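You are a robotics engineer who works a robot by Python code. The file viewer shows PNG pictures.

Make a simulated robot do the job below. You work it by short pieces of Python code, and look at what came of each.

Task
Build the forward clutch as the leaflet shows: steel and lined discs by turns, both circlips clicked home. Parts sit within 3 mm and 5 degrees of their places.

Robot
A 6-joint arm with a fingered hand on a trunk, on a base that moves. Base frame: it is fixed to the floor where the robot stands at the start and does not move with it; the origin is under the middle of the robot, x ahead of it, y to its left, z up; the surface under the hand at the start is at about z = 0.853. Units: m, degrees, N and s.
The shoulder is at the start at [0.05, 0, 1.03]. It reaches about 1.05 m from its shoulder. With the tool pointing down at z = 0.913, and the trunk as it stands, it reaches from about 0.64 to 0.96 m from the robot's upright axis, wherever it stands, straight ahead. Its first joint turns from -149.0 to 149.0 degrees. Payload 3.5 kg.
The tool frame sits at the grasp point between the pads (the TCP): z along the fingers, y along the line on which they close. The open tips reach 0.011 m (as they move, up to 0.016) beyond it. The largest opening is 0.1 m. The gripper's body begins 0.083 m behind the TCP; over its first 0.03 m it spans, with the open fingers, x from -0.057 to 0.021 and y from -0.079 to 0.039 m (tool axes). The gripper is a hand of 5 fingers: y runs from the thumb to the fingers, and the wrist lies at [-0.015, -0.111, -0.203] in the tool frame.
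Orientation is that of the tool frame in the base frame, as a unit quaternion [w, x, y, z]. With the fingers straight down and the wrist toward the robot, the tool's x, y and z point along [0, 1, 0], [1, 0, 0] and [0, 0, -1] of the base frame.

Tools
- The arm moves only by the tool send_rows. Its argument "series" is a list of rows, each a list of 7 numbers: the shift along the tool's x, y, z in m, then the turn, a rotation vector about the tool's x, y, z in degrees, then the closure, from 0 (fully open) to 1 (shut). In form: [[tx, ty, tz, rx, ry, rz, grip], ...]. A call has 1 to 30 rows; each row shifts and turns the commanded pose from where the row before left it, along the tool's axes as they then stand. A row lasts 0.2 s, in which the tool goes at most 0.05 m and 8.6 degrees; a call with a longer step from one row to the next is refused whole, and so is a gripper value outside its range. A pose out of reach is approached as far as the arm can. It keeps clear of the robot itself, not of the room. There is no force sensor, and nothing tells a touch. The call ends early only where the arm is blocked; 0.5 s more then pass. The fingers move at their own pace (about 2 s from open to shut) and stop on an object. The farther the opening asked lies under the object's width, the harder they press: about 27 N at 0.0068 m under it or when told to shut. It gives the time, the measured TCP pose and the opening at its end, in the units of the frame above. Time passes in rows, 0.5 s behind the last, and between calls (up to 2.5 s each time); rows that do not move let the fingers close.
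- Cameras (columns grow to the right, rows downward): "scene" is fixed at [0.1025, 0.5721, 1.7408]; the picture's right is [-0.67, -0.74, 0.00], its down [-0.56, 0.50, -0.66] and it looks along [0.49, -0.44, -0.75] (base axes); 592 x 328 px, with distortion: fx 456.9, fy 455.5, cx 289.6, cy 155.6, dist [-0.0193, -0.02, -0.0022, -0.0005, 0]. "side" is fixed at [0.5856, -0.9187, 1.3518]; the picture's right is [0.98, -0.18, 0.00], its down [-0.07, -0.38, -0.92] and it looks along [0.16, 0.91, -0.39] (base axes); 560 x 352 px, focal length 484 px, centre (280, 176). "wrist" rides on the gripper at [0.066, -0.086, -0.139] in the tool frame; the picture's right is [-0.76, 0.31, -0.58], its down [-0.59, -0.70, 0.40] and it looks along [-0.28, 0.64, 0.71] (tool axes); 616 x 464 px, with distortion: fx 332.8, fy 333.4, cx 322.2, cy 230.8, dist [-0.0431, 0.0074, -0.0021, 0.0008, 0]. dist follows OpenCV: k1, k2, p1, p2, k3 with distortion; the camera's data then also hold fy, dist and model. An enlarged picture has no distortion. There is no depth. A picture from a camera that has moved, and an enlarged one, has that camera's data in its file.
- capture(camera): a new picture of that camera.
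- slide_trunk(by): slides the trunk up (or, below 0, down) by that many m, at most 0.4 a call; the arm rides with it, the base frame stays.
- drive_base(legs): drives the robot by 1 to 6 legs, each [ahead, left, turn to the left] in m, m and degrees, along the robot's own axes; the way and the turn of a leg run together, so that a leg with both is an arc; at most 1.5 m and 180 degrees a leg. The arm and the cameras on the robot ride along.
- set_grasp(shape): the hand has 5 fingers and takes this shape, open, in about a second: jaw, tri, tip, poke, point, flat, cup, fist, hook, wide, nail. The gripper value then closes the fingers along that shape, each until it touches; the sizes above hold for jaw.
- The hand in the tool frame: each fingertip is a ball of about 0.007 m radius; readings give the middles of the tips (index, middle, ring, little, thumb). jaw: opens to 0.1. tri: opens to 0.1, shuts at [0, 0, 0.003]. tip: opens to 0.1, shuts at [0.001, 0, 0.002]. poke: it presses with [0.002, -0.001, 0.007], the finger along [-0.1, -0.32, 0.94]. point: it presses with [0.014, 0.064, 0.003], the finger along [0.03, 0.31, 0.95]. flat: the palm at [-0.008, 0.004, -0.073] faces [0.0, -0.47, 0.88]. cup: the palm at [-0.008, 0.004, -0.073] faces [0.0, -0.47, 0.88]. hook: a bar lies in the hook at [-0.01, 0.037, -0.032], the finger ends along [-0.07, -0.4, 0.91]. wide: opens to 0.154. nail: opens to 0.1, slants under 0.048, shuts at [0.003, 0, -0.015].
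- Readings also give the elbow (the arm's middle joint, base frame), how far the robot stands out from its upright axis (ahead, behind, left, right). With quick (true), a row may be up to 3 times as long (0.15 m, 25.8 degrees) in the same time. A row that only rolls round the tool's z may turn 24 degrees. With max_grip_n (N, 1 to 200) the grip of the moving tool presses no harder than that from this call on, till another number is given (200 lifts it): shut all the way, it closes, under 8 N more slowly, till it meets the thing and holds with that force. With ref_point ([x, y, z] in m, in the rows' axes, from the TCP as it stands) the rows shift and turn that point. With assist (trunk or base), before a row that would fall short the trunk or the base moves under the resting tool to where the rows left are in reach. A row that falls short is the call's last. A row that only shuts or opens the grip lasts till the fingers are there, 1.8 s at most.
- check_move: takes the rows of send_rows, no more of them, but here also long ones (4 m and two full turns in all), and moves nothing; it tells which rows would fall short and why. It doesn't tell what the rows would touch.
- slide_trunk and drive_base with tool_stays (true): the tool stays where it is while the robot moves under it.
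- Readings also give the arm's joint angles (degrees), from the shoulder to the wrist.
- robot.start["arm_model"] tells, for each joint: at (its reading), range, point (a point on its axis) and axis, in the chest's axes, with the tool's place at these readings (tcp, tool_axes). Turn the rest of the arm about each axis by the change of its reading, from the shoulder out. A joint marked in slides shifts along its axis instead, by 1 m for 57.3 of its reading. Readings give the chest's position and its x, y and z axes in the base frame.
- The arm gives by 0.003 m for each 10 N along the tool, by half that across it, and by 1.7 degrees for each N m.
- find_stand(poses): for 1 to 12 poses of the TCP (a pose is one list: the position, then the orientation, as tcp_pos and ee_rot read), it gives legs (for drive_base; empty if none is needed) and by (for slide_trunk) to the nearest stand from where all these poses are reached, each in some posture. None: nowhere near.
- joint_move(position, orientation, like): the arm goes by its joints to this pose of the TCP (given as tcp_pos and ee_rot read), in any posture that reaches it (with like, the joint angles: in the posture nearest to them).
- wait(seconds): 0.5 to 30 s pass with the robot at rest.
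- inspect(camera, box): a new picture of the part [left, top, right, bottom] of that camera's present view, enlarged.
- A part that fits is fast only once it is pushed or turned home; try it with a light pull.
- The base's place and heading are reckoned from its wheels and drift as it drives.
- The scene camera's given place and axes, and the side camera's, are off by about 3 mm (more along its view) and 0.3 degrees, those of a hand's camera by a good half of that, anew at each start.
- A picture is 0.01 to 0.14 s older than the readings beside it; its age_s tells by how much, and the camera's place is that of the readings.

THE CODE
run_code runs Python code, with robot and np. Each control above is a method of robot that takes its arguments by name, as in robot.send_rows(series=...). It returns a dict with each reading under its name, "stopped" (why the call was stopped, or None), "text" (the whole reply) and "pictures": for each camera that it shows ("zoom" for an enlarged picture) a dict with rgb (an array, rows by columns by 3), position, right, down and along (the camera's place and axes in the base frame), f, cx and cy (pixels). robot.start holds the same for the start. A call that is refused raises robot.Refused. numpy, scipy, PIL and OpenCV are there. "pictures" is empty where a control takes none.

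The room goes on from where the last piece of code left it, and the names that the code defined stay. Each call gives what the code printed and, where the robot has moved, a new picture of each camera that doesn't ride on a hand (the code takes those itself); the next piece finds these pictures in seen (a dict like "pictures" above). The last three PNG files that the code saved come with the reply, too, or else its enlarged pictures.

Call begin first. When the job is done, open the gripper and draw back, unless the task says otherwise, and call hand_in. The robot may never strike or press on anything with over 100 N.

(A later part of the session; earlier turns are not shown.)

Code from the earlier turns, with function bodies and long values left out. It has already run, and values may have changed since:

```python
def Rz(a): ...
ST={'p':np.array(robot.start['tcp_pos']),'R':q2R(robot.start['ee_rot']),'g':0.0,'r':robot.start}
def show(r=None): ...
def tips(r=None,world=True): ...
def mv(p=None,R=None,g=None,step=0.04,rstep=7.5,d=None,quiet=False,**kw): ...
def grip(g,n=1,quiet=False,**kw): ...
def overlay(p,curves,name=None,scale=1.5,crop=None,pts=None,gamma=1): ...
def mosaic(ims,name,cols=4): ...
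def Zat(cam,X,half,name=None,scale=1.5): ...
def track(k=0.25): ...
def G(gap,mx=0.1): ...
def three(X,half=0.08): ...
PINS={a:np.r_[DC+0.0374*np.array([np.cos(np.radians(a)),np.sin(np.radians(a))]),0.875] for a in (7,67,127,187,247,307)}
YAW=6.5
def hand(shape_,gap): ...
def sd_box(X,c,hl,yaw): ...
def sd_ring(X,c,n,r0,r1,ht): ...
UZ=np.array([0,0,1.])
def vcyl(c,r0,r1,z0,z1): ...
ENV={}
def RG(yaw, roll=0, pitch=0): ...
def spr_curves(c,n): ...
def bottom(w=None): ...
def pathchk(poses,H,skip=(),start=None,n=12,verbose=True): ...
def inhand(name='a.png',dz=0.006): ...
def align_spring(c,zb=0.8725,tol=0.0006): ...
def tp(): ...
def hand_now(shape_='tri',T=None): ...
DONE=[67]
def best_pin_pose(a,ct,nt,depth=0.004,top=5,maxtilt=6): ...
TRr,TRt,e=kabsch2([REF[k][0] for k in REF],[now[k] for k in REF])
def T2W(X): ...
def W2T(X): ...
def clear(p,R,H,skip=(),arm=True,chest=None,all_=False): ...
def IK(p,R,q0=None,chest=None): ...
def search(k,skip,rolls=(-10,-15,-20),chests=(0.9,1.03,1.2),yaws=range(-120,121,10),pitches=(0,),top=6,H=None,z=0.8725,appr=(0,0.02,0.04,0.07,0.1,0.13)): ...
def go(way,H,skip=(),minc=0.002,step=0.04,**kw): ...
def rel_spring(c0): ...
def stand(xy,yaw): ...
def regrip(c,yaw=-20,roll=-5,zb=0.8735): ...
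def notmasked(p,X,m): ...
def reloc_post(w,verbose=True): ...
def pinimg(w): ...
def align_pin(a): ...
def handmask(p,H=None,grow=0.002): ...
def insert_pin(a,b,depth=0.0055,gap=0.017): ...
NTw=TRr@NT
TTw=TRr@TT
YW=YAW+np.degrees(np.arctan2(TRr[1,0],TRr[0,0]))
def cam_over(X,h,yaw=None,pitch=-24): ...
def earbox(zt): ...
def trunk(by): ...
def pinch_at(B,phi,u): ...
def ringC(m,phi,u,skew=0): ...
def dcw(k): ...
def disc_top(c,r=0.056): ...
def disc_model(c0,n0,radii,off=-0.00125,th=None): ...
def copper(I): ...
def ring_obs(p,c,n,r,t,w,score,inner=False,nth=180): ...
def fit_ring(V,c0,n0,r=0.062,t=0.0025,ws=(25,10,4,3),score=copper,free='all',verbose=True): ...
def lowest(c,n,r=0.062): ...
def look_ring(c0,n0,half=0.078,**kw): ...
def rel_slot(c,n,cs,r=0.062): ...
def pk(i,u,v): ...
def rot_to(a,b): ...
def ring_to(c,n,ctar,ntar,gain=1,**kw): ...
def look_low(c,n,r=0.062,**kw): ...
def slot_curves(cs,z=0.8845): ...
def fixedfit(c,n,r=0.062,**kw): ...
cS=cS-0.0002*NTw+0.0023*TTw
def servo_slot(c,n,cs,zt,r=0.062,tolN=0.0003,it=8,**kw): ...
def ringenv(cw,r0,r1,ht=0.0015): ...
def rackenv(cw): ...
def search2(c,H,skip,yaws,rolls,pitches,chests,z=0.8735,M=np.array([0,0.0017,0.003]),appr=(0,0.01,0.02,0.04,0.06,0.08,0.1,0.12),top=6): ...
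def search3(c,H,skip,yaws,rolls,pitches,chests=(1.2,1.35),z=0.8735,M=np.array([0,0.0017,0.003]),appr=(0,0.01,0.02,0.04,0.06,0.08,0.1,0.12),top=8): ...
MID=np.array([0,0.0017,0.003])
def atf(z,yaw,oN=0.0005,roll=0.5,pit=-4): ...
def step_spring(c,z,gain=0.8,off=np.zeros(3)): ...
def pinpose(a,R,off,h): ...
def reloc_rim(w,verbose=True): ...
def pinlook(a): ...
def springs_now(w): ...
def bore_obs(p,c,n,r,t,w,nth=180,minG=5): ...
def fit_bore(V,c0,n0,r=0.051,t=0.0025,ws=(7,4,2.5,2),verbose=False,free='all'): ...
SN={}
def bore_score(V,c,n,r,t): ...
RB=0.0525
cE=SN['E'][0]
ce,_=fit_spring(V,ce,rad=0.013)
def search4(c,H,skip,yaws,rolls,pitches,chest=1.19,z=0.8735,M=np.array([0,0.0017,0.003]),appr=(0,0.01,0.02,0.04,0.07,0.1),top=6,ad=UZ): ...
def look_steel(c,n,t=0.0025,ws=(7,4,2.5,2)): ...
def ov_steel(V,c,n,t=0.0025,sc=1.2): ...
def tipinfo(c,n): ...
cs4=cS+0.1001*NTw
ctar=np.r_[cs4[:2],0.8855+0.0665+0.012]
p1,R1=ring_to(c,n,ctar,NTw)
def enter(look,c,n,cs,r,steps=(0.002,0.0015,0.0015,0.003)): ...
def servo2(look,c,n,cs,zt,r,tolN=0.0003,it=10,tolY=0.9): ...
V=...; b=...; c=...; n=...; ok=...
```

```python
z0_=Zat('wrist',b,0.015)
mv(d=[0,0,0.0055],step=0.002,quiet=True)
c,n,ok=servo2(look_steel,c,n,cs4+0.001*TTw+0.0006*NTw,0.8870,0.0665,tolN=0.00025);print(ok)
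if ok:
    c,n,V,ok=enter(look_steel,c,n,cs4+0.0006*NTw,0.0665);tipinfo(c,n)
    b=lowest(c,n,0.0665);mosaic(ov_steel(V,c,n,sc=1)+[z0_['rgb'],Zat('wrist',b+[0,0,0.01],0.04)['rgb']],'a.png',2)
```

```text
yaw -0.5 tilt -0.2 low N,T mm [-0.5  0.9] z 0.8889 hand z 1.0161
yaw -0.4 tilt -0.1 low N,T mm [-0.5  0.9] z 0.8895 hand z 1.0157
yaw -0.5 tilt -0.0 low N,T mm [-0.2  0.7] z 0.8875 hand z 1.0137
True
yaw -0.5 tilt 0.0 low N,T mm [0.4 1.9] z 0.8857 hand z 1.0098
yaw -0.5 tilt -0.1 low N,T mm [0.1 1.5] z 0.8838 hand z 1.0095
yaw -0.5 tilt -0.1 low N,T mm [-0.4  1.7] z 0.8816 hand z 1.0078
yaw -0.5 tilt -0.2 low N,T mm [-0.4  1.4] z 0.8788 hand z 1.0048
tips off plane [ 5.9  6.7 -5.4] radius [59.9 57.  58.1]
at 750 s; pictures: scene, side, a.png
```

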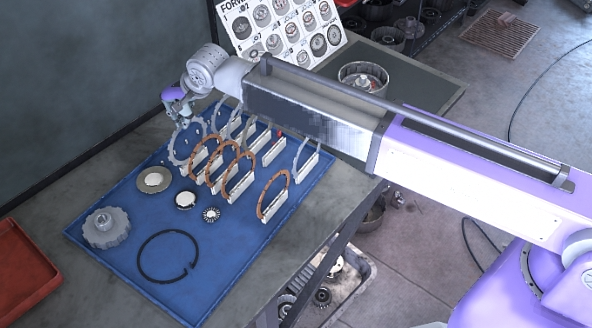

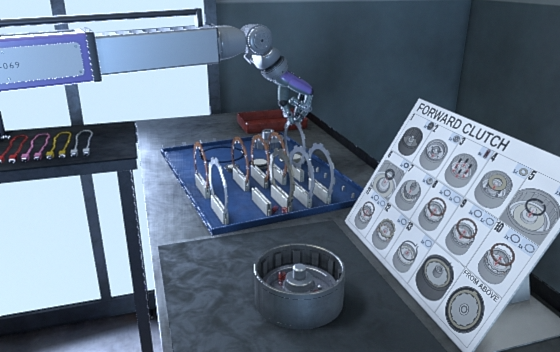

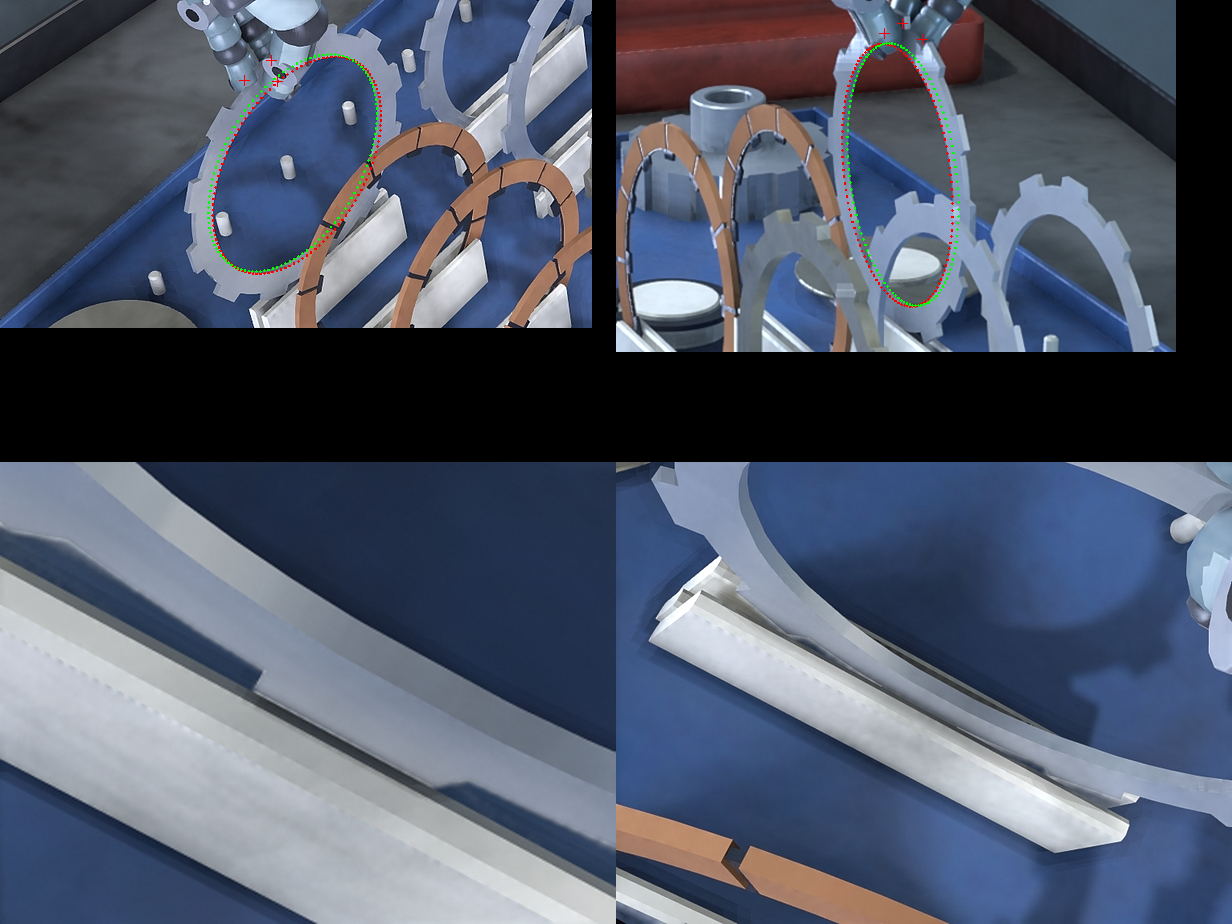

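```python
good=True
for s in (0.004,0.005,0.006,0.005):
    z0=lowest(c,n,0.0665)[2];mv(d=[0,0,-s],step=0.002,quiet=True);c,n,V=look_steel(c-[0,0,s],n);b=rel_slot(c,n,cs4,0.0665)
    if z0-b[2]<s*0.5: good=False;print('not following');break
if good:
    grip(G(0.018),2,max_grip_n=200,quiet=True);tp();c,n,V=look_steel(c-[0,0,0.002],n);rel_slot(c,n,cs4,0.0665);tipinfo(c,n)
    mv(d=[0,0,0.03],step=0.008,quiet=True);mv(d=[0,0,0.05],quiet=True);track()
    c,n,V=look_steel(c,n);rel_slot(c,n,cs4,0.0665)
    SN['S2']=(c,n);ENV['S2']=ringenv(c,RB,0.0665,0.002)
mosaic(ov_steel(V,c,n,sc=1),'a.png',2)
```

```text
yaw -0.5 tilt 0.1 low N,T mm [0.1 1.5] z 0.8742 hand z 1.0009
yaw -0.4 tilt 0.2 low N,T mm [0.4 1.8] z 0.8691 hand z 0.9955
yaw -0.4 tilt 0.3 low N,T mm [0.5 2.2] z 0.8645 hand z 0.9912
yaw 0.8 tilt 1.6 low N,T mm [1.8 3.3] z 0.8604 hand z 0.9867
755.7 gap 0.0168 idx [ 8.4 15.3  3.6] thumb [ -0.2 -16.3   3.4] mid [-7.8 15.4  4.1]
yaw 2.4 tilt 1.5 low N,T mm [2.7 6.3] z 0.8584 hand z 0.9846
tips off plane [ 17.8  16.6 -14.3] radius [55.8 55.8 57. ]
yaw 2.9 tilt 2.1 low N,T mm [3.5 6.7] z 0.859 hand z 1.0677
at 758 s; pictures: scene, side, a.png
```

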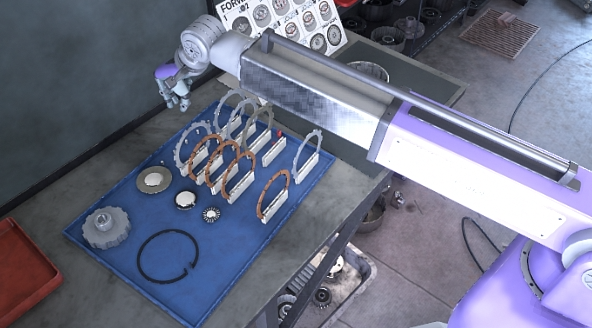

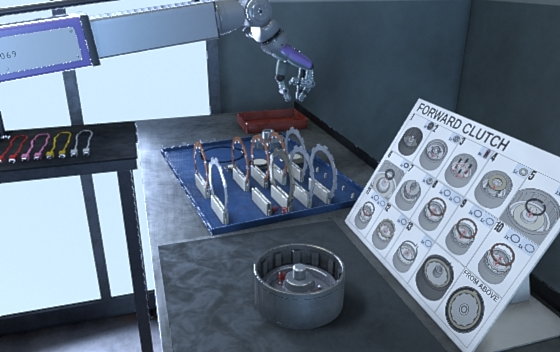

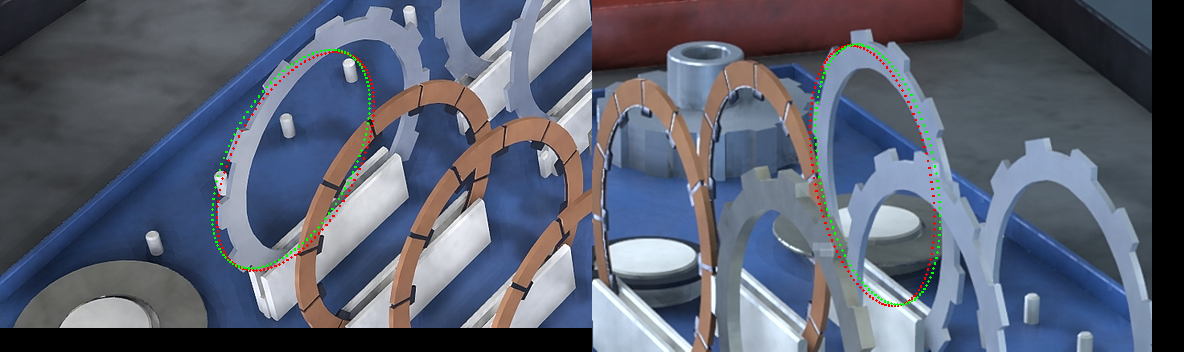

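```python
def find_steel(c0,t=0.0025,dT=(-0.012,-0.008,-0.004,0,0.004,0.008),dz=(0,0.003)):
    V=[Zat('scene',c0,0.08),Zat('side',c0,0.075)];best=None
    for a_ in dT:
        for z_ in dz:
            c,n=fit_bore(V,c0+a_*TTw+[0,0,z_],NTw,r=RB,t=t);s=bore_score(V,c,n,RB,t)
            if best is None or s>best[0]: best=(s,c,n)
    print('score',int(best[0]),end=' ');return best[1],best[2],V
c,n,V=find_steel(np.r_[cs4[:2],0.922]);rel_slot(c,n,cs4,0.0665)
SN['S2']=(c,n);ENV['S2']=ringenv(c,RB,0.0665,0.002)
w=Zat('wrist',c,0.1)
mosaic(ov_steel(V+[w],c,n,sc=1.1),'a.png',2)
c_,n_,_=look_steel(SN['S4'][0],NTw);rel_slot(c_,n_,cS,0.0665)
c_,n_,_=fixedfit(np.r_[cS[:2],0.9175]-0.05*NTw,NTw,ws=(10,4,3));rel_slot(c_,n_,cS);
```

```text
score 187 yaw 0.0 tilt 2.0 low N,T mm [  0.9 -10.4] z 0.8557 hand z 1.0677
yaw 1.1 tilt 0.9 low N,T mm [ 101.4 -142.1] z 0.8579 hand z 1.0677
yaw -0.2 tilt 0.1 low N,T mm [-50.   0.] z 0.8556 hand z 1.0677
at 758 s; pictures: a.png
```

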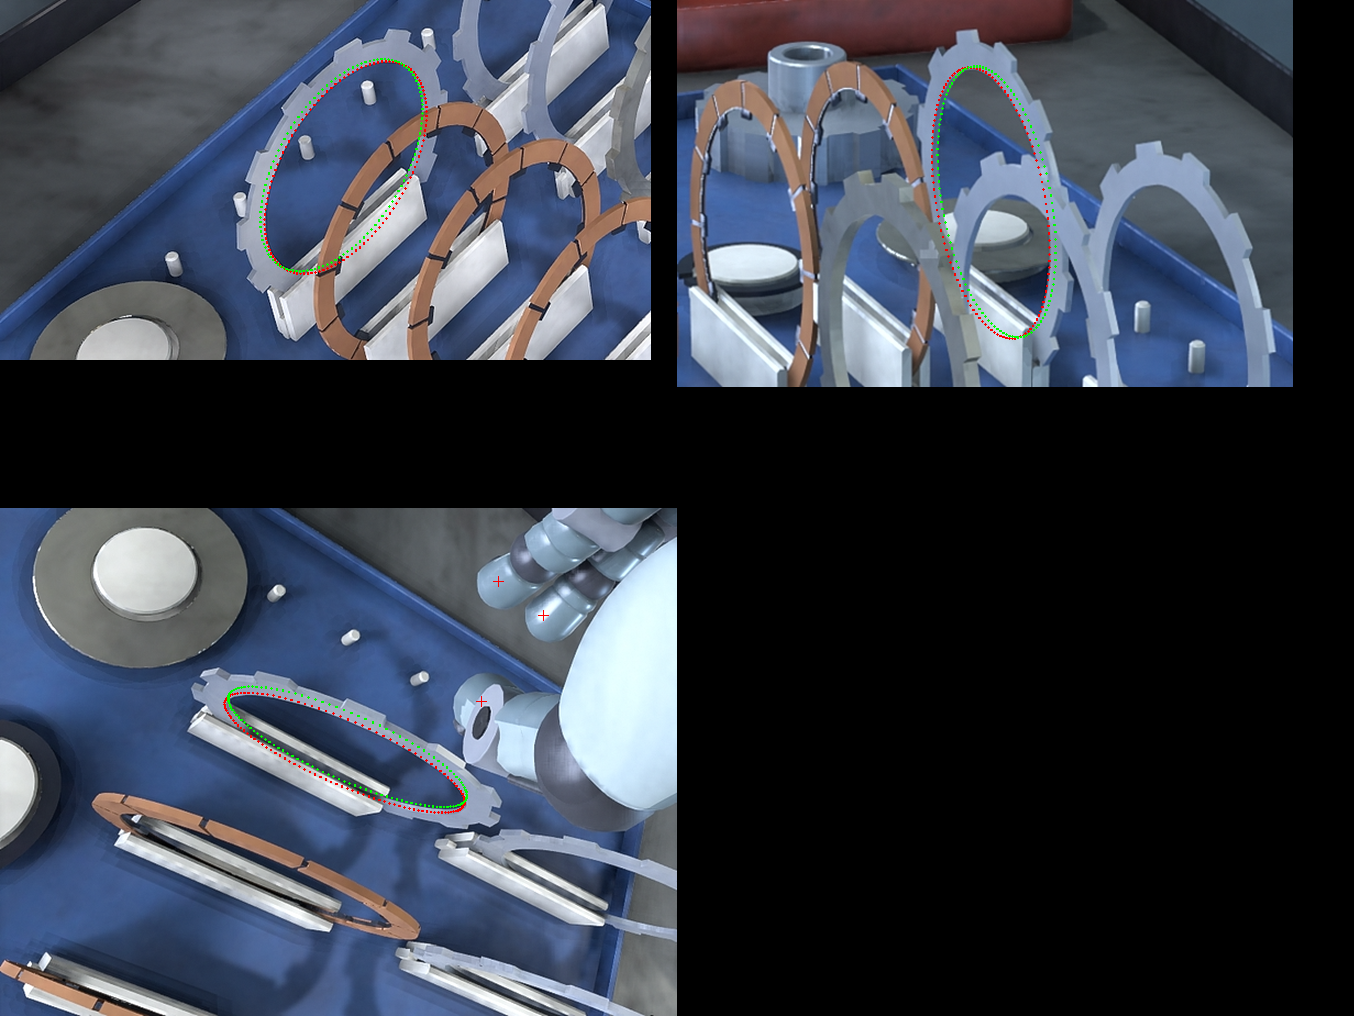

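```python
cb_=np.r_[cE[:2],0.8605]-0.0325*NTw-0.034*TTw;nb_=np.array([np.cos(np.radians(52)),np.sin(np.radians(52)),0])
ENV['spb']=(lambda c_,n_:(lambda X:sd_ring(X,c_,n_,0,0.0055,0.011)))(W2T(cb_[None])[0],TRr.T@nb_)
H18=hand('tri',0.018)
search4(ce,H18,('spe',),range(-100,-39,5),(2,5,8,11),(0,5,10,15),z=0.875,top=8)
search4(ce,H18,('spe','rimR'),range(-100,-39,5),(2,5,8,11),(0,5,10,15),z=0.875,top=4)
# rim height and place from the side and scene views
X=[np.array([cE*[1,1,0]+[0,0,0.869]+t*TTw+s*NTw for s in np.linspace(-0.07,0.03,30)]) for t in (-0.073,-0.077)]
V=[Zat('scene',ce,0.035),Zat('side',ce,0.03)]
mosaic([overlay(v,X+spr_curves(cb_,nb_),scale=1.3) for v in V],'a.png',2)
```

```text
(0.0027, -80, 5, 15, ('rimR', (-9, 16, 4))) [ 12.  -52.9 -82.1 105.6]
(0.0027, -75, 5, 15, ('rimR', (-9, 16, 4))) [ 11.2 -53.5 -77.8 102.8]
(0.0027, -70, 5, 15, ('rimR', (-9, 16, 4))) [ 10.4 -54.  -73.5  99.8]
(0.0023, -65, 8, 15, ('rimR', (-9, 16, 4))) [  9.1 -54.7 -66.2  98.9]
(0.0022, -85, 8, 15, ('rimR', (-9, 16, 4))) [ 12.2 -52.9 -83.8 110.7]
(0.0022, -80, 8, 15, ('rimR', (-9, 16, 4))) [ 11.4 -53.6 -79.6 107.9]
(0.0022, -75, 8, 15, ('rimR', (-9, 16, 4))) [ 10.6 -54.2 -75.2 105. ]
(0.0022, -70, 8, 15, ('rimR', (-9, 16, 4))) [  9.9 -54.5 -70.8 102. ]
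(0.0067, -75, 5, 0, ('E', (9, 16, 3))) [ 10.9 -37.8 -75.4  95. ]
(0.0067, -75, 8, 0, ('E', (8, 16, 3))) [ 10.4 -38.1 -72.8  97. ]
(0.0067, -75, 11, 0, ('rackE', (0, -16, 3))) [  9.8 -38.5 -70.   99.1]
(0.0066, -75, 5, 5, ('E', (9, 16, 3))) [ 11.  -43.1 -76.   97.7]
at 758 s; pictures: a.png
```

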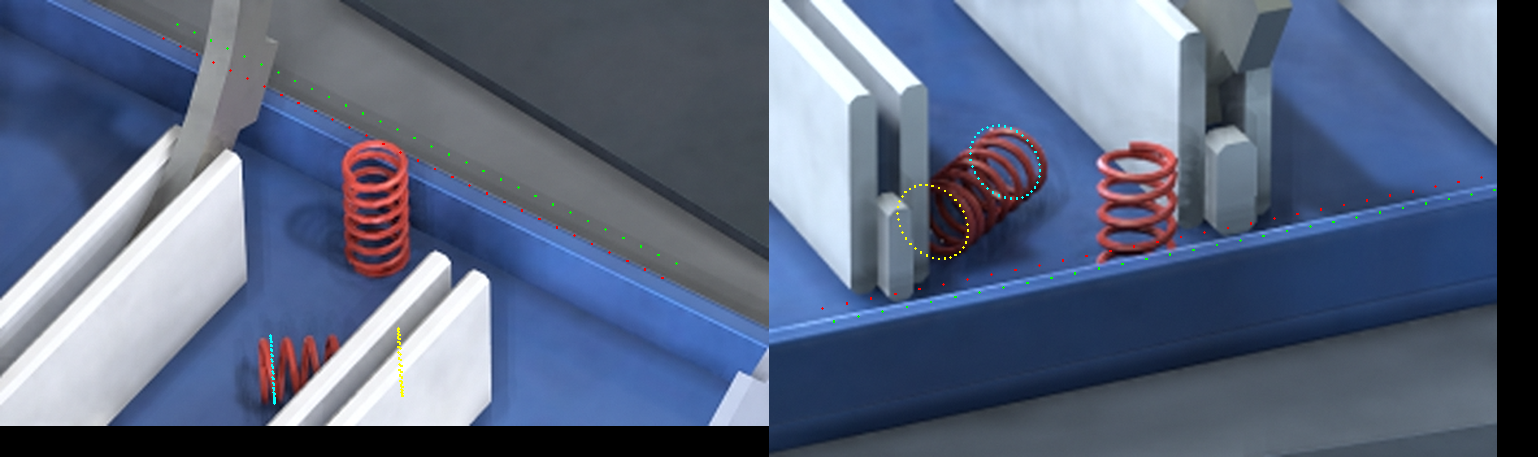

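```python
ENV['rimR']=(lambda c_:(lambda X:sd_box(X,c_,np.array([0.19,0.001,0.0063]),YAW)))(W2T((cE*[1,1,0]+[0,0,0.8614]-0.0728*TTw)[None])[0])
grip(G(0.018),2,quiet=True);Hs=hand_now()
def ate(z,oN=0,yaw=-75,roll=3,pit=3):
    R=RG(yaw,roll,pit);return np.r_[ce[:2],z]+oN*NTw-R@MID,R
way=[(np.array([0.77,0.10,1.08]),RG(-30,0,0)),ate(1.02,-0.012),ate(0.93,-0.006),ate(0.90,-0.002)]
pathchk(way+[ate(0.8742)],Hs,skip=('spe','table'));print(clear(*ate(0.8742),Hs,skip=('spe','table'),all_=True))
go(way[:2],Hs,skip=('spe',));track();go(way[2:],Hs,skip=('spe',),step=0.02);track();show()
V=three(np.r_[ce[:2],0.88],0.04)
mosaic([overlay(v,spr_curves(ce,UZ),scale=1,pts=tips()[[0,1,4]]) for v in V],'a.png',2)
```

```text
path clearance (-0.001, 'rimR', (-8, 15, 4), array([0.761, 0.017, 0.877])) IK bad [] 0 end q [-11.1  79.8   0.   11.3 -40.8 -77.2  95.5]
[(-0.001, 'rimR', (-8, 15, 4)), (0.0059, 'E', (3, -28, -92)), (0.0067, 'rackE', (0, -24, -10)), (0.0069, 'spb', (0, -16, 3))]
path clearance (0.0431, 'E', (0, -16, 3), array([0.749, 0.014, 1.023])) IK bad [] 0 end q [-11.   92.2   0.   10.  -39.7 -86.7  87.3]
path clearance (0.0073, 'E', (3, -30, -80), array([0.759, 0.016, 0.903])) IK bad [] 0 end q [-11.1  81.9   0.   11.  -40.6 -78.9  94.1]
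t 764.2 tcp [0.7586 0.0158 0.9037] err mm [-0.3 -0.4  0.6] rot err [ 0.1  0.1 -0. ] gap 0.0168 J [-10.9, 82.0, 0.0, 10.9, -40.4, -78.9, 93.8] stopped None
at 764 s; pictures: scene, side, a.png
```

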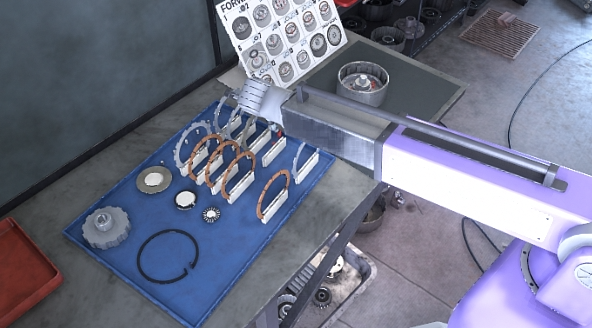

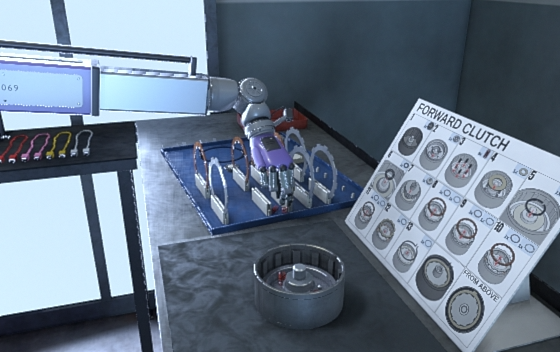

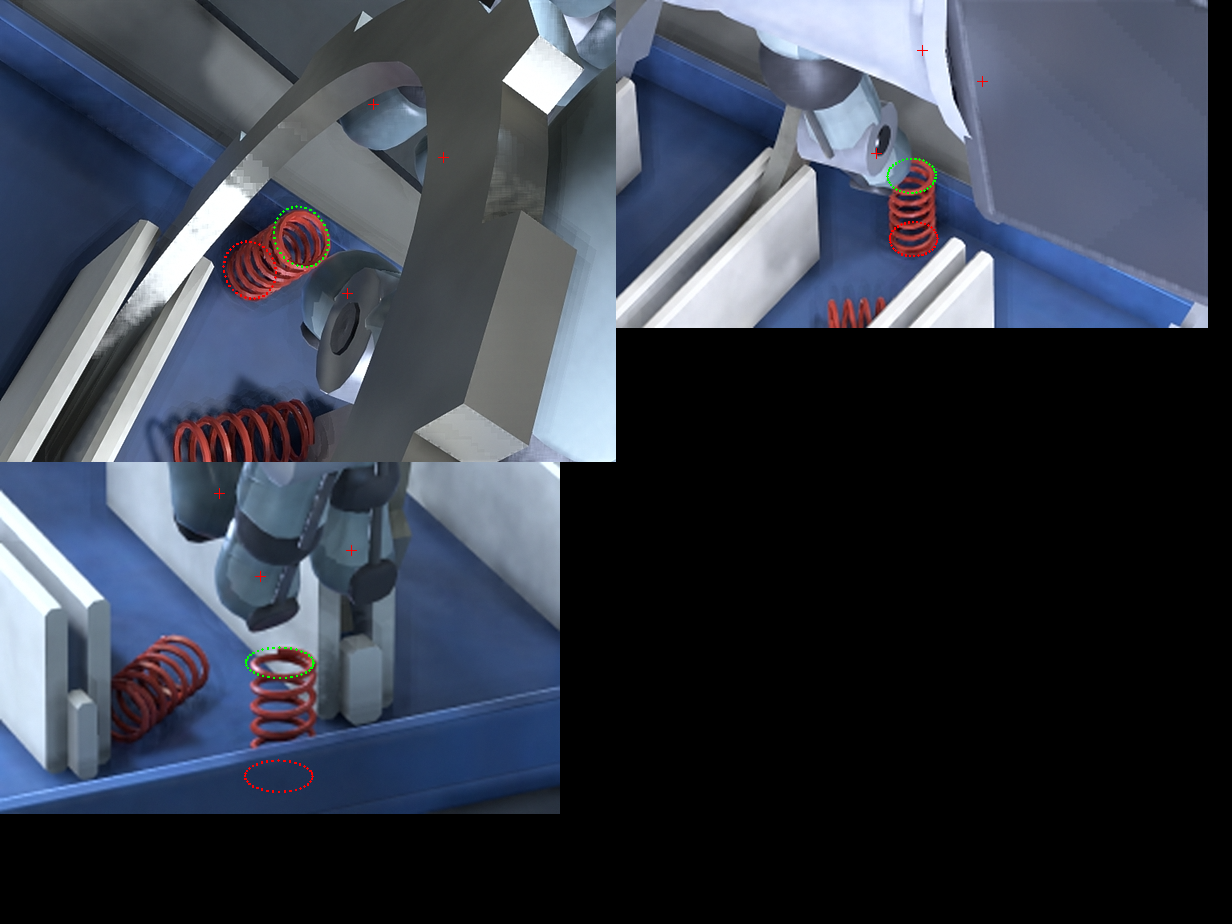

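```python
c=ce.copy()
for z in (0.886,0.879): c=step_spring(c,z)
c,ok=align_spring(c,zb=0.8748,tol=0.0008);print(ok);show();print(tips()[[0,1,4]])
V=[Zat('wrist',np.r_[ce[:2],0.872],0.025),Zat('side',np.r_[ce[:2],0.872],0.022)]
mosaic([overlay(v,spr_curves(c,UZ),scale=1.25,pts=tips()[[0,1,4]]) for v in V],'a.png',2)
```

```text
spring [0.7608 0.0152] minus pinch mm [1.4 1.4] pinch z 0.9004
spring [0.7603 0.0161] minus pinch mm [-0.9 -0.3] pinch z 0.8839
err tool mm [-0.3 -0.6] z 0.8753
True
t 767.1 tcp [0.7608 0.0166 0.8783] err mm [ 1.5  0.1 -1.4] rot err [ 0.1  0.1 -0. ] gap 0.0168 J [-11.0, 79.9, 0.0, 11.2, -40.6, -77.4, 95.2] stopped None
[[ 0.7731  0.0039  0.8759]
 [ 0.7575 -0.0004  0.8746]
 [ 0.7566  0.0322  0.8741]]
at 767 s; pictures: scene, side, a.png
```

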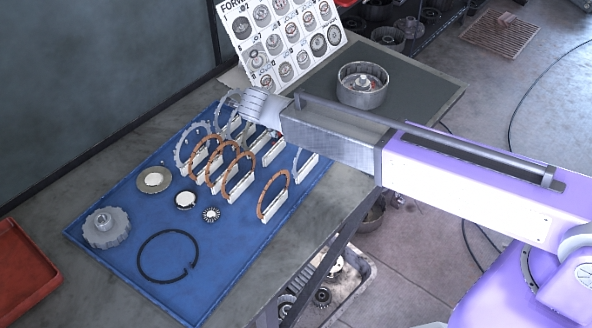

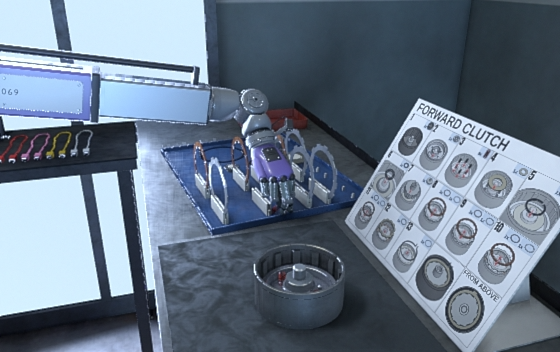

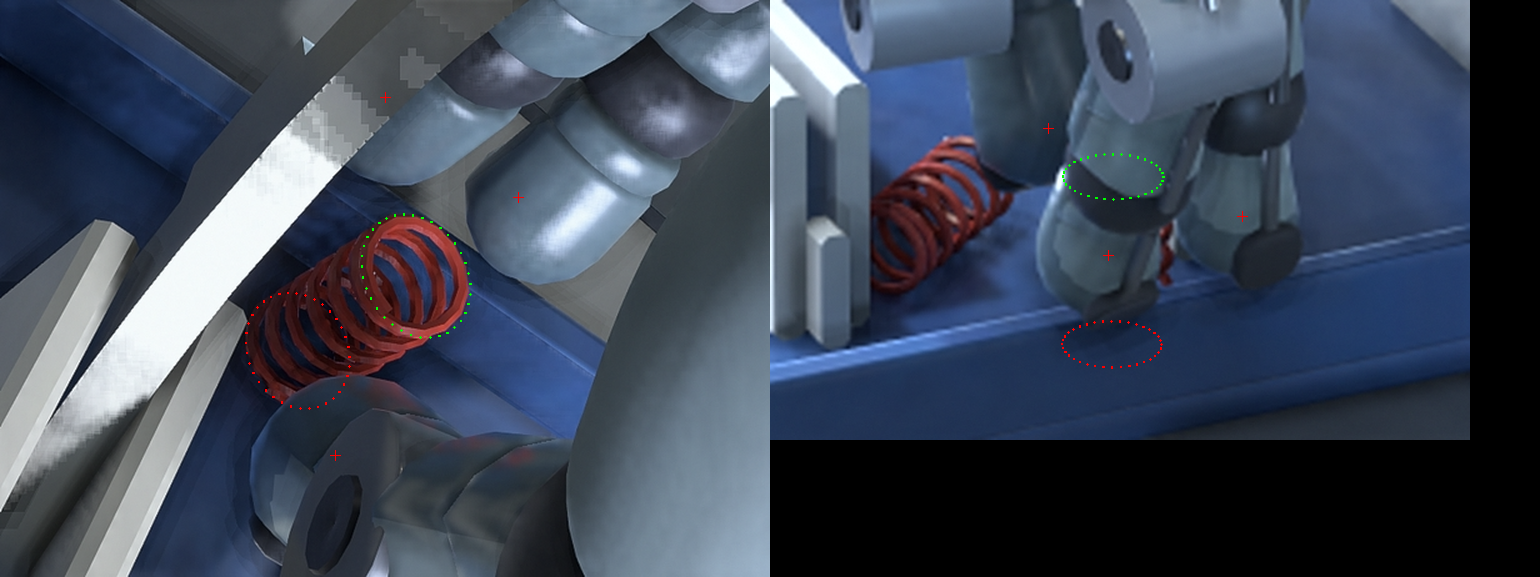

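```python
m0=ST['p']+ST['R']@MID;Q=RG(-75,1,2)@RG(-75,3,3).T;R1=Q@ST['R']
print(clear(ST['mp'],Q@ST['mR'],Hs,skip=('spe','table'),all_=True))
mv(m0-R1@MID-[0,0,0.0007],R1,quiet=True);c,m,w=rel_spring(c);print(tips()[[0,1,4]])
for i in range(3): grip(1,n=2,max_grip_n=4,quiet=True);tp()
print(tips()[[0,1,4]])
mv(d=[0,0,0.005],step=0.003,quiet=True);tp()
V=[Zat('wrist',np.r_[ce[:2],0.875],0.025),Zat('side',np.r_[ce[:2],0.875],0.022)]
mosaic([overlay(v,[],scale=1.25,pts=tips()[[0,1,4]]) for v in V],'a.png',2)
```

```text
[(0.0001, 'rimR', (-8, 15, 4)), (0.0026, 'E', (3, -28, -92)), (0.0067, 'rackE', (0, -24, -10)), (0.0078, 'spb', (0, -16, 3))]
spring [0.761  0.0154] minus pinch mm [0.  0.1] pinch z 0.8751
[[ 0.7727  0.0043  0.875 ]
 [ 0.7571 -0.0001  0.8743]
 [ 0.7561  0.0325  0.8743]]
769.1 gap 0.003 idx [9.  8.8 3.5] thumb [ -0.1 -10.2   3. ] mid [-9.1  7.   4.2]
770.0 gap 0.0069 idx [9.  8.8 3.5] thumb [ 0.3 -9.8  1.8] mid [-7.3  6.9  4.1]
770.6 gap 0.004 idx [9.  8.8 3.5] thumb [ 0.3 -9.8  1.8] mid [-7.3  6.9  4.1]
[[0.7717 0.0108 0.875 ]
 [0.7555 0.0083 0.8741]
 [0.7584 0.0265 0.876 ]]
771.3 gap 0.0044 idx [9.  8.8 3.5] thumb [ 0.3 -9.8  1.8] mid [-7.3  6.9  4.1]
at 771 s; pictures: scene, side, a.png
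```

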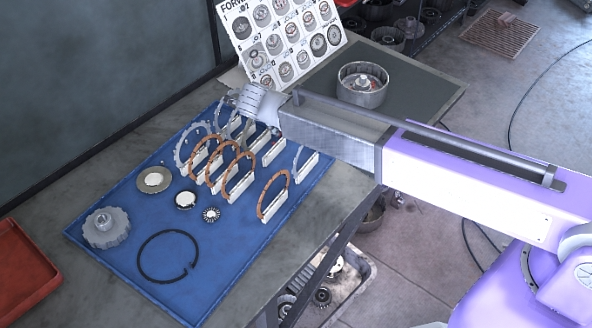

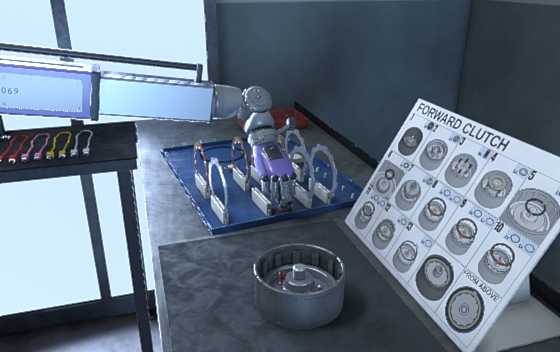

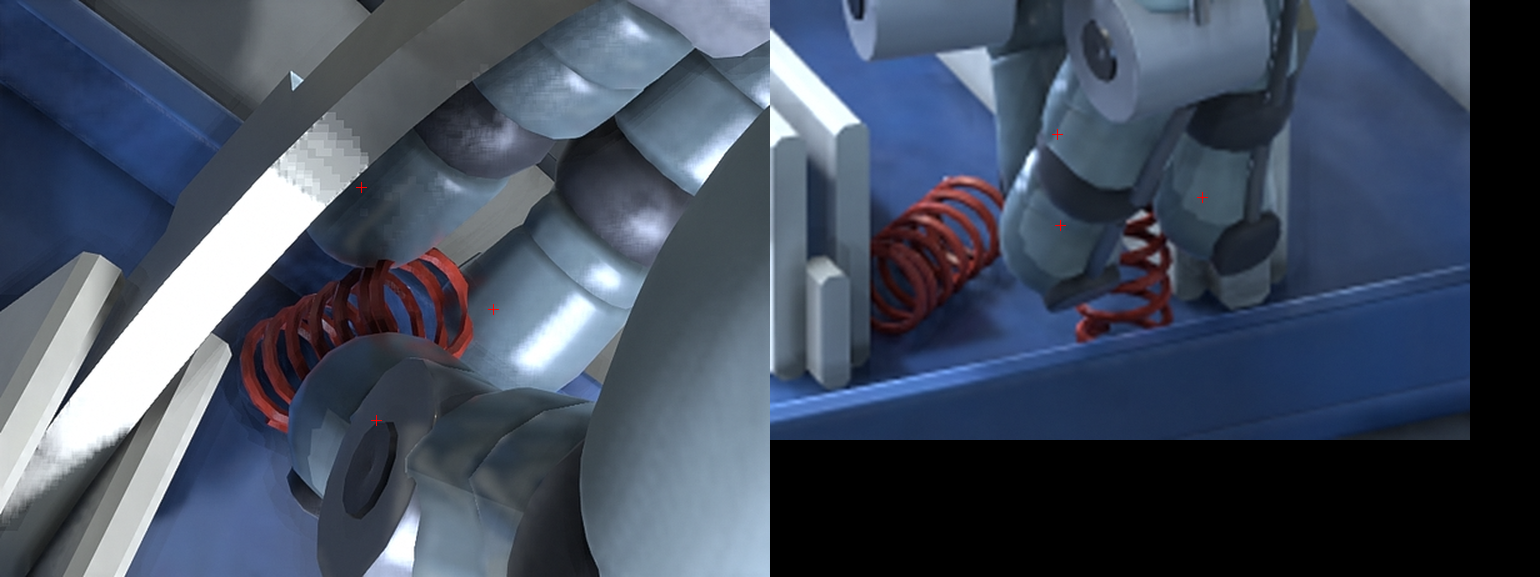

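```python
ENV.pop('spe');Hn=hand_now()
mv(d=[0,0,0.022]-0.003*NTw,step=0.008,quiet=True)
go([(ST['p']-0.10*TTw-0.02*NTw,ST['R']),(np.array([0.71,-0.13,0.905]),RG(-75,0,0))],Hn,step=0.025);track();tp()
ct,nt=inhand()
for a in (7,187):
    print(a);best_pin_pose(a,ct,nt,top=4)
```

```text
path clearance (0.0094, 'E', (3, -30, -80), array([0.757, 0.007, 0.906])) IK bad [] 0 end q [  2.4  82.1   0.    8.2 -36.8 -73.2  80.8]
775.1 gap 0.0046 idx [9.  8.8 3.5] thumb [ 0.3 -9.8  1.8] mid [-7.3  6.9  4.1]
spring [ 0.7117 -0.1309  0.892 ] axis [-0.0328 -0.0234  0.9992] views 3 mad mm 0.28
in tool [0.     0.0006 0.0114] [-0.0396  0.0138 -0.9991] gap 0.0046
7
(-75, np.float64(-2.3), np.float64(0.4), (0.0013, 'pisring', (9, 9, 3)))
(-80, np.float64(-2.3), np.float64(0.4), (0.0011, 'collar', (-7, 7, 4)))
(-70, np.float64(-2.3), np.float64(0.4), (0.0011, 'pisring', (9, 9, 3)))
(-60, np.float64(0.7), np.float64(3.0), (0.0016, 'pisring', (9, 9, 4)))
187
(-90, np.float64(-2.3), np.float64(0.4), (0.0009, 'collar', (9, 9, 3)))
(-95, np.float64(-2.3), np.float64(0.4), (0.0008, 'wall', (-10, 34, -33)))
(-85, np.float64(0.7), np.float64(3.0), (0.0013, 'collar', (9, 9, 4)))
(-100, np.float64(-5.3), np.float64(3.0), (0.0011, 'collar', (9, 9, 4)))
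at 775 s; pictures: scene, side, a.png
```

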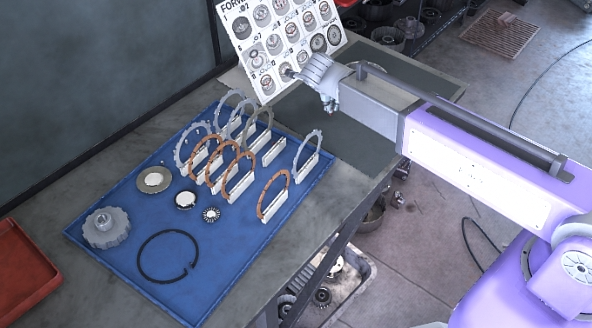

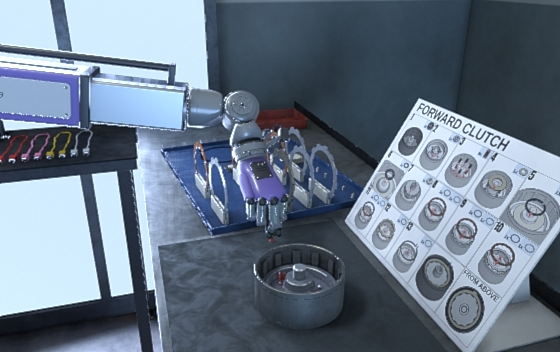

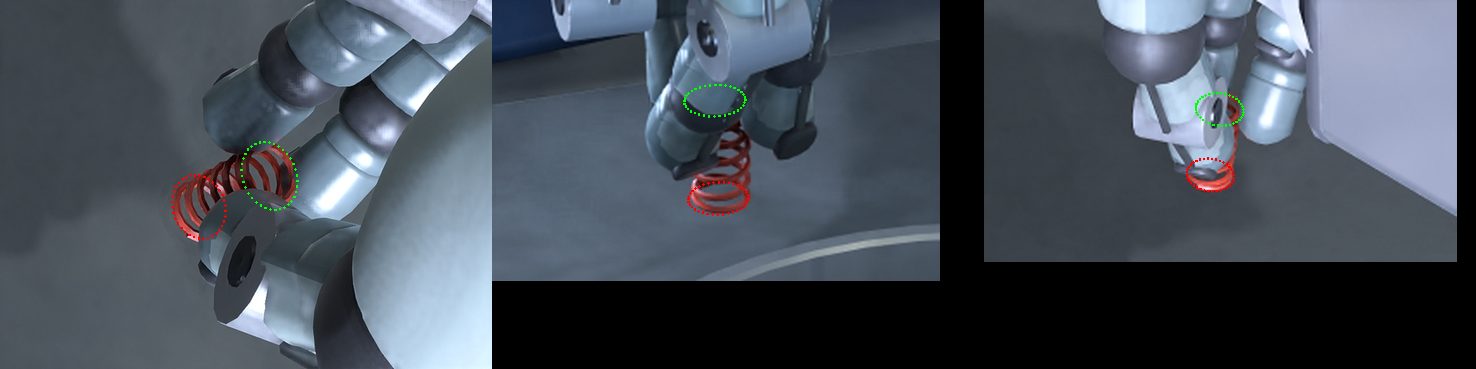

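```python
for b_ in DONE: ENV[f'p{b_}']=vcyl(PINS[b_],0,0.0056,0.86,0.8885)
Hn=hand_now();Ho=hand('tri',0.016)
for a,yaws in ((187,(-110,-100,-95,-90,-85)),(7,(-80,-70,-60,-50))):
  ua=np.array([np.cos(np.radians(a)),np.sin(np.radians(a)),0])
  for yaw in yaws:
    for roll in (-5,-2,1):
      R=RG(yaw,roll,0);p=pinpose(a,R,0.0007,-0.004)
      q,ok=IK(p,R);q2,ok2=IK(p+[0,0,0.05],R,q)
      print(a,yaw,roll,clear(p,R,Hn,skip=('pisring',),all_=True)[:2],'open',clear(p,R,Ho,skip=('pisring',),all_=True)[:1],ok,ok2)
```

```text
187 -110 -5 [(-0.0023, 'wall', (-10, 30, -28)), (0.0002, 'ribs', (-9, 23, -19))] open [(-0.0064, 'wall', (-10, 35, -27))] True True
187 -110 -2 [(-0.0041, 'wall', (-10, 30, -28)), (-0.0014, 'ribs', (-9, 23, -19))] open [(-0.0078, 'wall', (-10, 35, -27))] True True
187 -110 1 [(-0.0059, 'wall', (-10, 30, -28)), (-0.003, 'ribs', (-9, 23, -19))] open [(-0.0083, 'wall', (-10, 35, -27))] True True
187 -100 -5 [(0.0004, 'wall', (-10, 30, -28)), (0.0016, 'collar', (9, 9, 3))] open [(-0.0034, 'wall', (-10, 35, -27))] True True
187 -100 -2 [(-0.0016, 'wall', (-10, 30, -28)), (0.0006, 'ribs', (-9, 23, -19))] open [(-0.0053, 'wall', (-10, 35, -27))] True True
187 -100 1 [(-0.0036, 'wall', (-10, 30, -28)), (-0.0012, 'ribs', (-9, 23, -19))] open [(-0.0071, 'wall', (-10, 35, -27))] True True
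187 -95 -5 [(0.0009, 'collar', (9, 9, 3)), (0.0017, 'wall', (-10, 34, -33))] open [(-0.0017, 'wall', (-10, 35, -27))] True True
187 -95 -2 [(-0.0002, 'wall', (-10, 30, -28)), (0.0017, 'ribs', (-9, 23, -19))] open [(-0.0036, 'wall', (-10, 35, -27))] True True
187 -95 1 [(-0.0023, 'wall', (-10, 30, -28)), (-0.0002, 'ribs', (-9, 23, -19))] open [(-0.0056, 'wall', (-10, 35, -27))] True True
187 -90 -5 [(0.0004, 'collar', (9, 9, 3)), (0.0011, 'post', (9, 10, -4))] open [(0.0001, 'wall', (-10, 35, -27))] True True
187 -90 -2 [(0.0011, 'wall', (-10, 34, -33)), (0.0013, 'collar', (9, 9, 3))] open [(-0.0018, 'wall', (-10, 35, -27))] True True
187 -90 1 [(-0.0009, 'wall', (-10, 34, -33)), (0.001, 'ribs', (-9, 23, -19))] open [(-0.0039, 'wall', (-10, 35, -27))] True True
187 -85 -5 [(-0.0001, 'post', (10, 10, -4)), (0.0, 'collar', (9, 9, 3))] open [(0.0017, 'wall', (-10, 39, -33))] True True
187 -85 -2 [(0.0008, 'collar', (9, 9, 3)), (0.0012, 'post', (9, 10, -4))] open [(-0.0001, 'wall', (-10, 39, -33))] True True
187 -85 1 [(0.0004, 'wall', (-10, 34, -33)), (0.0017, 'collar', (9, 9, 4))] open [(-0.002, 'wall', (-10, 35, -27))] True True
7 -80 -5 [(0.0021, 'collar', (-7, 7, 4)), (0.0032, 'post', (-7, 7, 4))] open [(0.0031, 'collar', (-9, 15, 4))] True True
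7 -80 -2 [(0.0013, 'collar', (-7, 7, 4)), (0.0023, 'post', (-7, 7, 4))] open [(0.0022, 'collar', (-9, 15, 4))] True True
7 -80 1 [(0.0005, 'collar', (-7, 7, 4)), (0.0014, 'post', (-7, 7, 4))] open [(0.0013, 'collar', (-9, 15, 4))] True True
7 -70 -5 [(0.0027, 'ribs', (10, 13, -17)), (0.0029, 'collar', (-7, 7, 4))] open [(0.0013, 'ribs', (9, 18, -17))] True True
7 -70 -2 [(0.0021, 'collar', (-7, 7, 4)), (0.0038, 'post', (-7, 7, 4))] open [(0.0031, 'ribs', (9, 18, -17))] True True
7 -70 1 [(0.0013, 'collar', (-7, 7, 4)), (0.0029, 'post', (-7, 7, 4))] open [(0.0034, 'collar', (-9, 15, 4))] True True
7 -60 -5 [(0.0018, 'ribs', (10, 13, -17)), (0.0021, 'wall', (10, 16, -29))] open [(-0.0002, 'ribs', (9, 18, -17))] True True
7 -60 -2 [(0.0032, 'collar', (-7, 7, 4)), (0.0035, 'ribs', (10, 13, -17))] open [(0.0014, 'ribs', (9, 18, -17))] True True
7 -60 1 [(0.0024, 'collar', (-7, 7, 4)), (0.0044, 'post', (0, -14, -4))] open [(0.0022, 'wall', (-10, 39, -33))] True True
7 -50 -5 [(0.0011, 'ribs', (10, 13, -17)), (0.0013, 'wall', (10, 16, -29))] open [(-0.0017, 'wall', (-10, 35, -27))] True True
7 -50 -2 [(0.0024, 'wall', (-10, 34, -33)), (0.0028, 'ribs', (10, 13, -17))] open [(-0.0012, 'wall', (-10, 39, -33))] True True
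7 -50 1 [(0.0018, 'post', (0, -17, -11)), (0.003, 'wall', (-10, 34, -33))] open [(-0.0011, 'wall', (-10, 39, -33))] True True
at 775 s; pictures: none, as the robot has not moved
```

```python
a=187;ua=np.array([np.cos(np.radians(a)),np.sin(np.radians(a)),0]);R=RG(-86,-3.5,0.4)
go([(np.array([0.705,-0.15,0.97]),ST['R']),(pinpose(a,R,0.002,0.07),R),(pinpose(a,R,0.002,0.03),R)],Hn,step=0.025);track()
w,b=pinlook(a)
mv(d=(PINS[a]+0.002*ua+[0,0,0.016]-b)*[0.8,0.8,1],step=0.006,quiet=True);w,b=pinlook(a);i0=pinimg(w)
mv(d=(PINS[a]+0.0018*ua+[0,0,0.004]-b)*[0.7,0.7,1],step=0.004,quiet=True)
for i in range(5):
    w,b=pinlook(a);e=PINS[a]+0.0005*ua+[0,0,0.0022]-b
    if np.linalg.norm(e[:2])<0.0007 and e[2]>-0.0015: break
    mv(d=e*0.6,quiet=True)
show();tp()
z=Zat('wrist',PINS[a]+[0,0,0.008],0.025)
mosaic([i0,pinimg(w),overlay(z,[spr_curves(z['tcp']+z['Rt']@ct,z['Rt']@nt)[0]],None,1.2,gamma=0.75)],'a.png',2)
```

```text
path clearance (0.0137, 'wall', (-7, 7, 4), array([ 0.693, -0.284,  0.927])) IK bad [] 0 end q [ 15.2  84.3   0.   10.3 -37.3 -76.6  76.1]
rim fix mm [ 0.9 -0.1] bottom-pin mm [-2.1 -1.7 29.5]
rim fix mm [-1.1  1.2] bottom-pin mm [-3.7 -0.  15.2]
rim fix mm [ 0.1 -1.9] bottom-pin mm [ 0.2 -1.7  3.5]
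rim fix mm [ 0.5 -1.8] bottom-pin mm [-1.3 -0.1  3.4]
rim fix mm [-0.4 -2.1] bottom-pin mm [-0.1  0.2  1.8]
t 782.7 tcp [ 0.6953 -0.2814  0.8982] err mm [ 0.5  1.  -2.2] rot err [0.1 0.1 0.4] gap 0.0046 J [15.1, 82.1, 0.0, 10.4, -37.4, -74.7, 77.2] stopped None
782.7 gap 0.0046 idx [9.  8.8 3.5] thumb [ 0.3 -9.8  1.8] mid [-7.3  6.9  4.1]
at 783 s; pictures: scene, side, a.png
```

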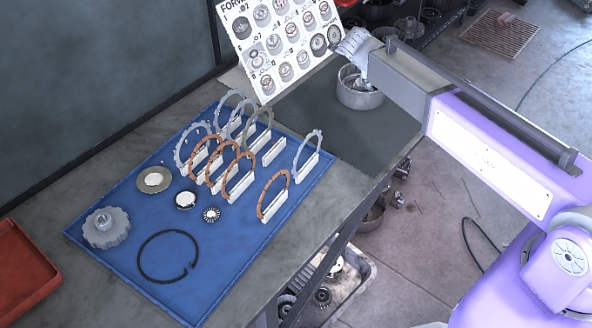

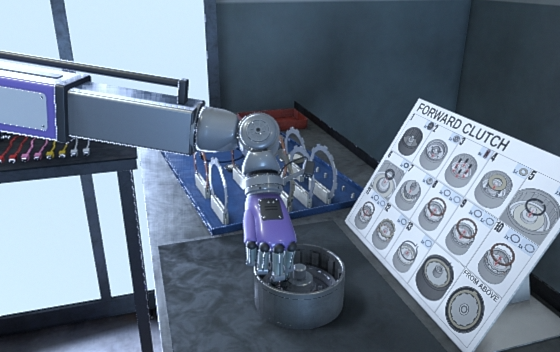

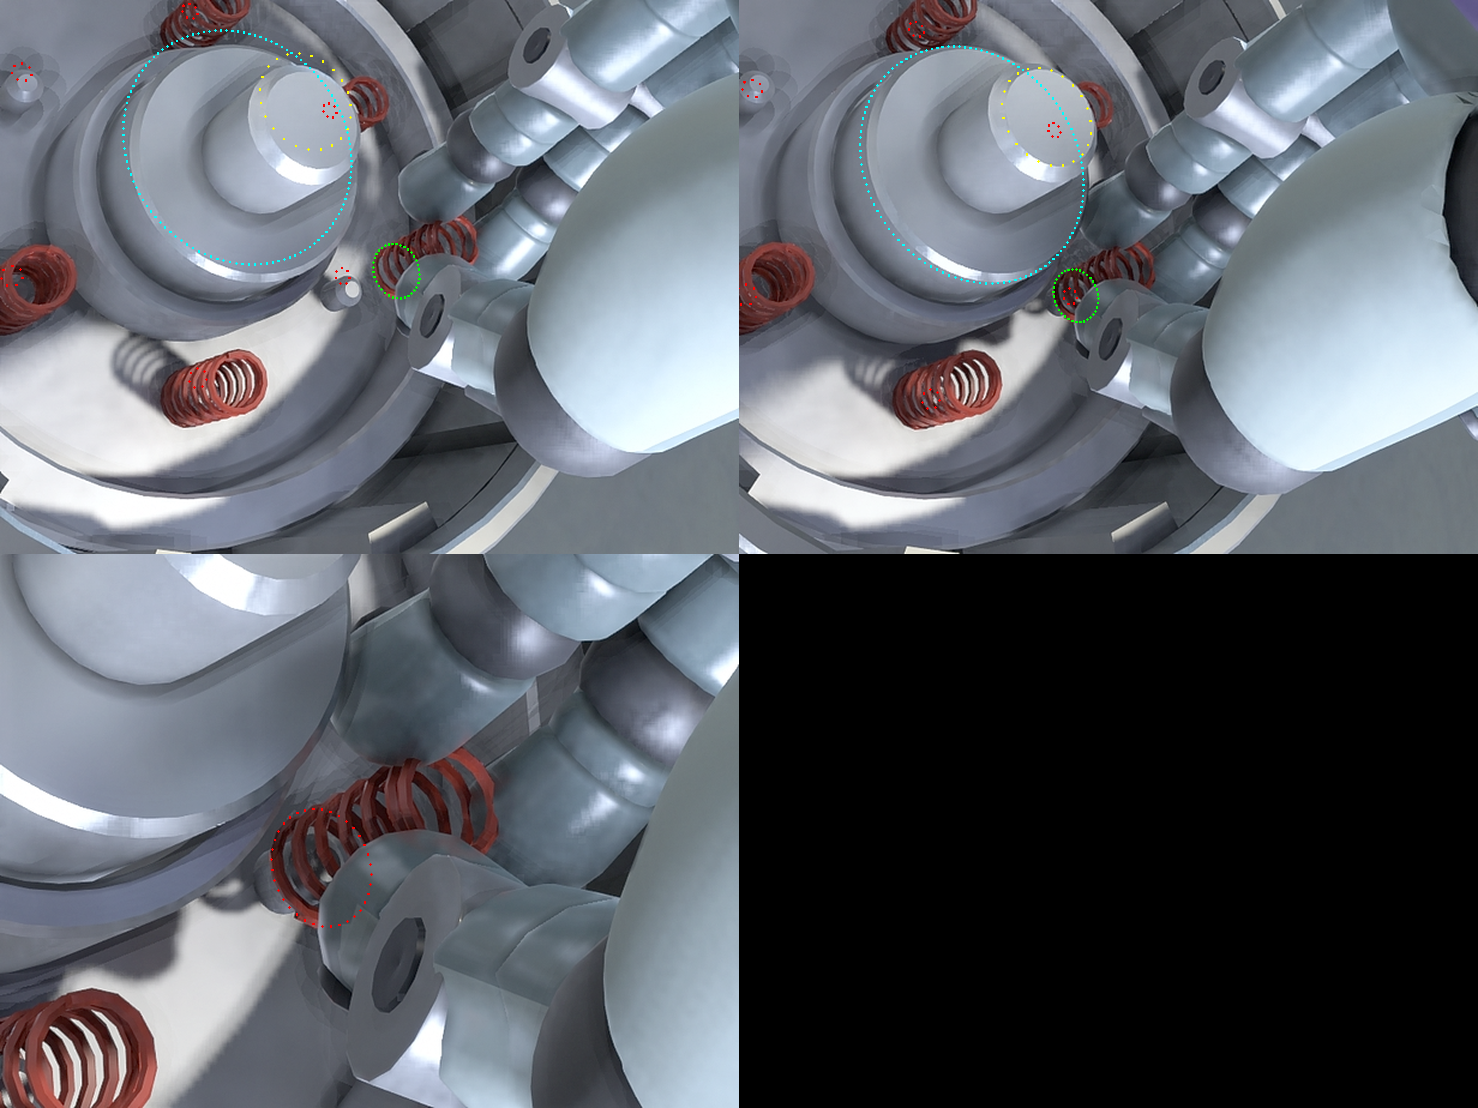

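```python
RELOC=reloc_post
def pinlook(a):
    w=Zat('wrist',PINS[a]+[0,0,0.012],0.055);RELOC(w);b=bottom(w);print('bottom-pin mm',np.round((b-PINS[a])*1000,1));return w,b
for i in range(4):
    w,b=pinlook(a);e=PINS[a]+0.0004*ua+[0,0,0.002]-b
    if np.linalg.norm(e[:2])<0.0008: break
    mv(d=e*0.6,quiet=True)
i0=pinimg(w)
i1=insert_pin(a,b,depth=0.005);show();tp()
z=Zat('wrist',PINS[a]+[0,0,0.008],0.025)
mosaic([i0,i1,overlay(z,[spr_curves(z['tcp']+z['Rt']@ct,z['Rt']@nt)[0]],None,1.2,gamma=0.75)],'a.png',2)
```

```text
post fix mm [ 0.  -1.7] bottom-pin mm [0.3 0.6 1.8]
post fix mm [ 0.8 -1.2] bottom-pin mm [-0.9  0.2  2.2]
t 784.3 tcp [ 0.6943 -0.2832  0.8928] err mm [-0.1 -0.4 -0.6] rot err [ 0.  -0.1  0.1] gap 0.0046 J [15.1, 81.5, 0.0, 10.5, -37.6, -74.3, 77.6] stopped None
post fix mm [ 0.6 -0.4] bottom-pin mm [-0.1  0.3 -4.2]
slip in hand mm [-3.   4.   6.5]
t 784.3 tcp [ 0.6943 -0.2832  0.8928] err mm [-0.1 -0.4 -0.6] rot err [ 0.  -0.1  0.1] gap 0.0046 J [15.1, 81.5, 0.0, 10.5, -37.6, -74.3, 77.6] stopped None
784.3 gap 0.0046 idx [9.  8.8 3.5] thumb [ 0.3 -9.8  1.8] mid [-7.3  6.9  4.1]
at 784 s; pictures: scene, side, a.png
```

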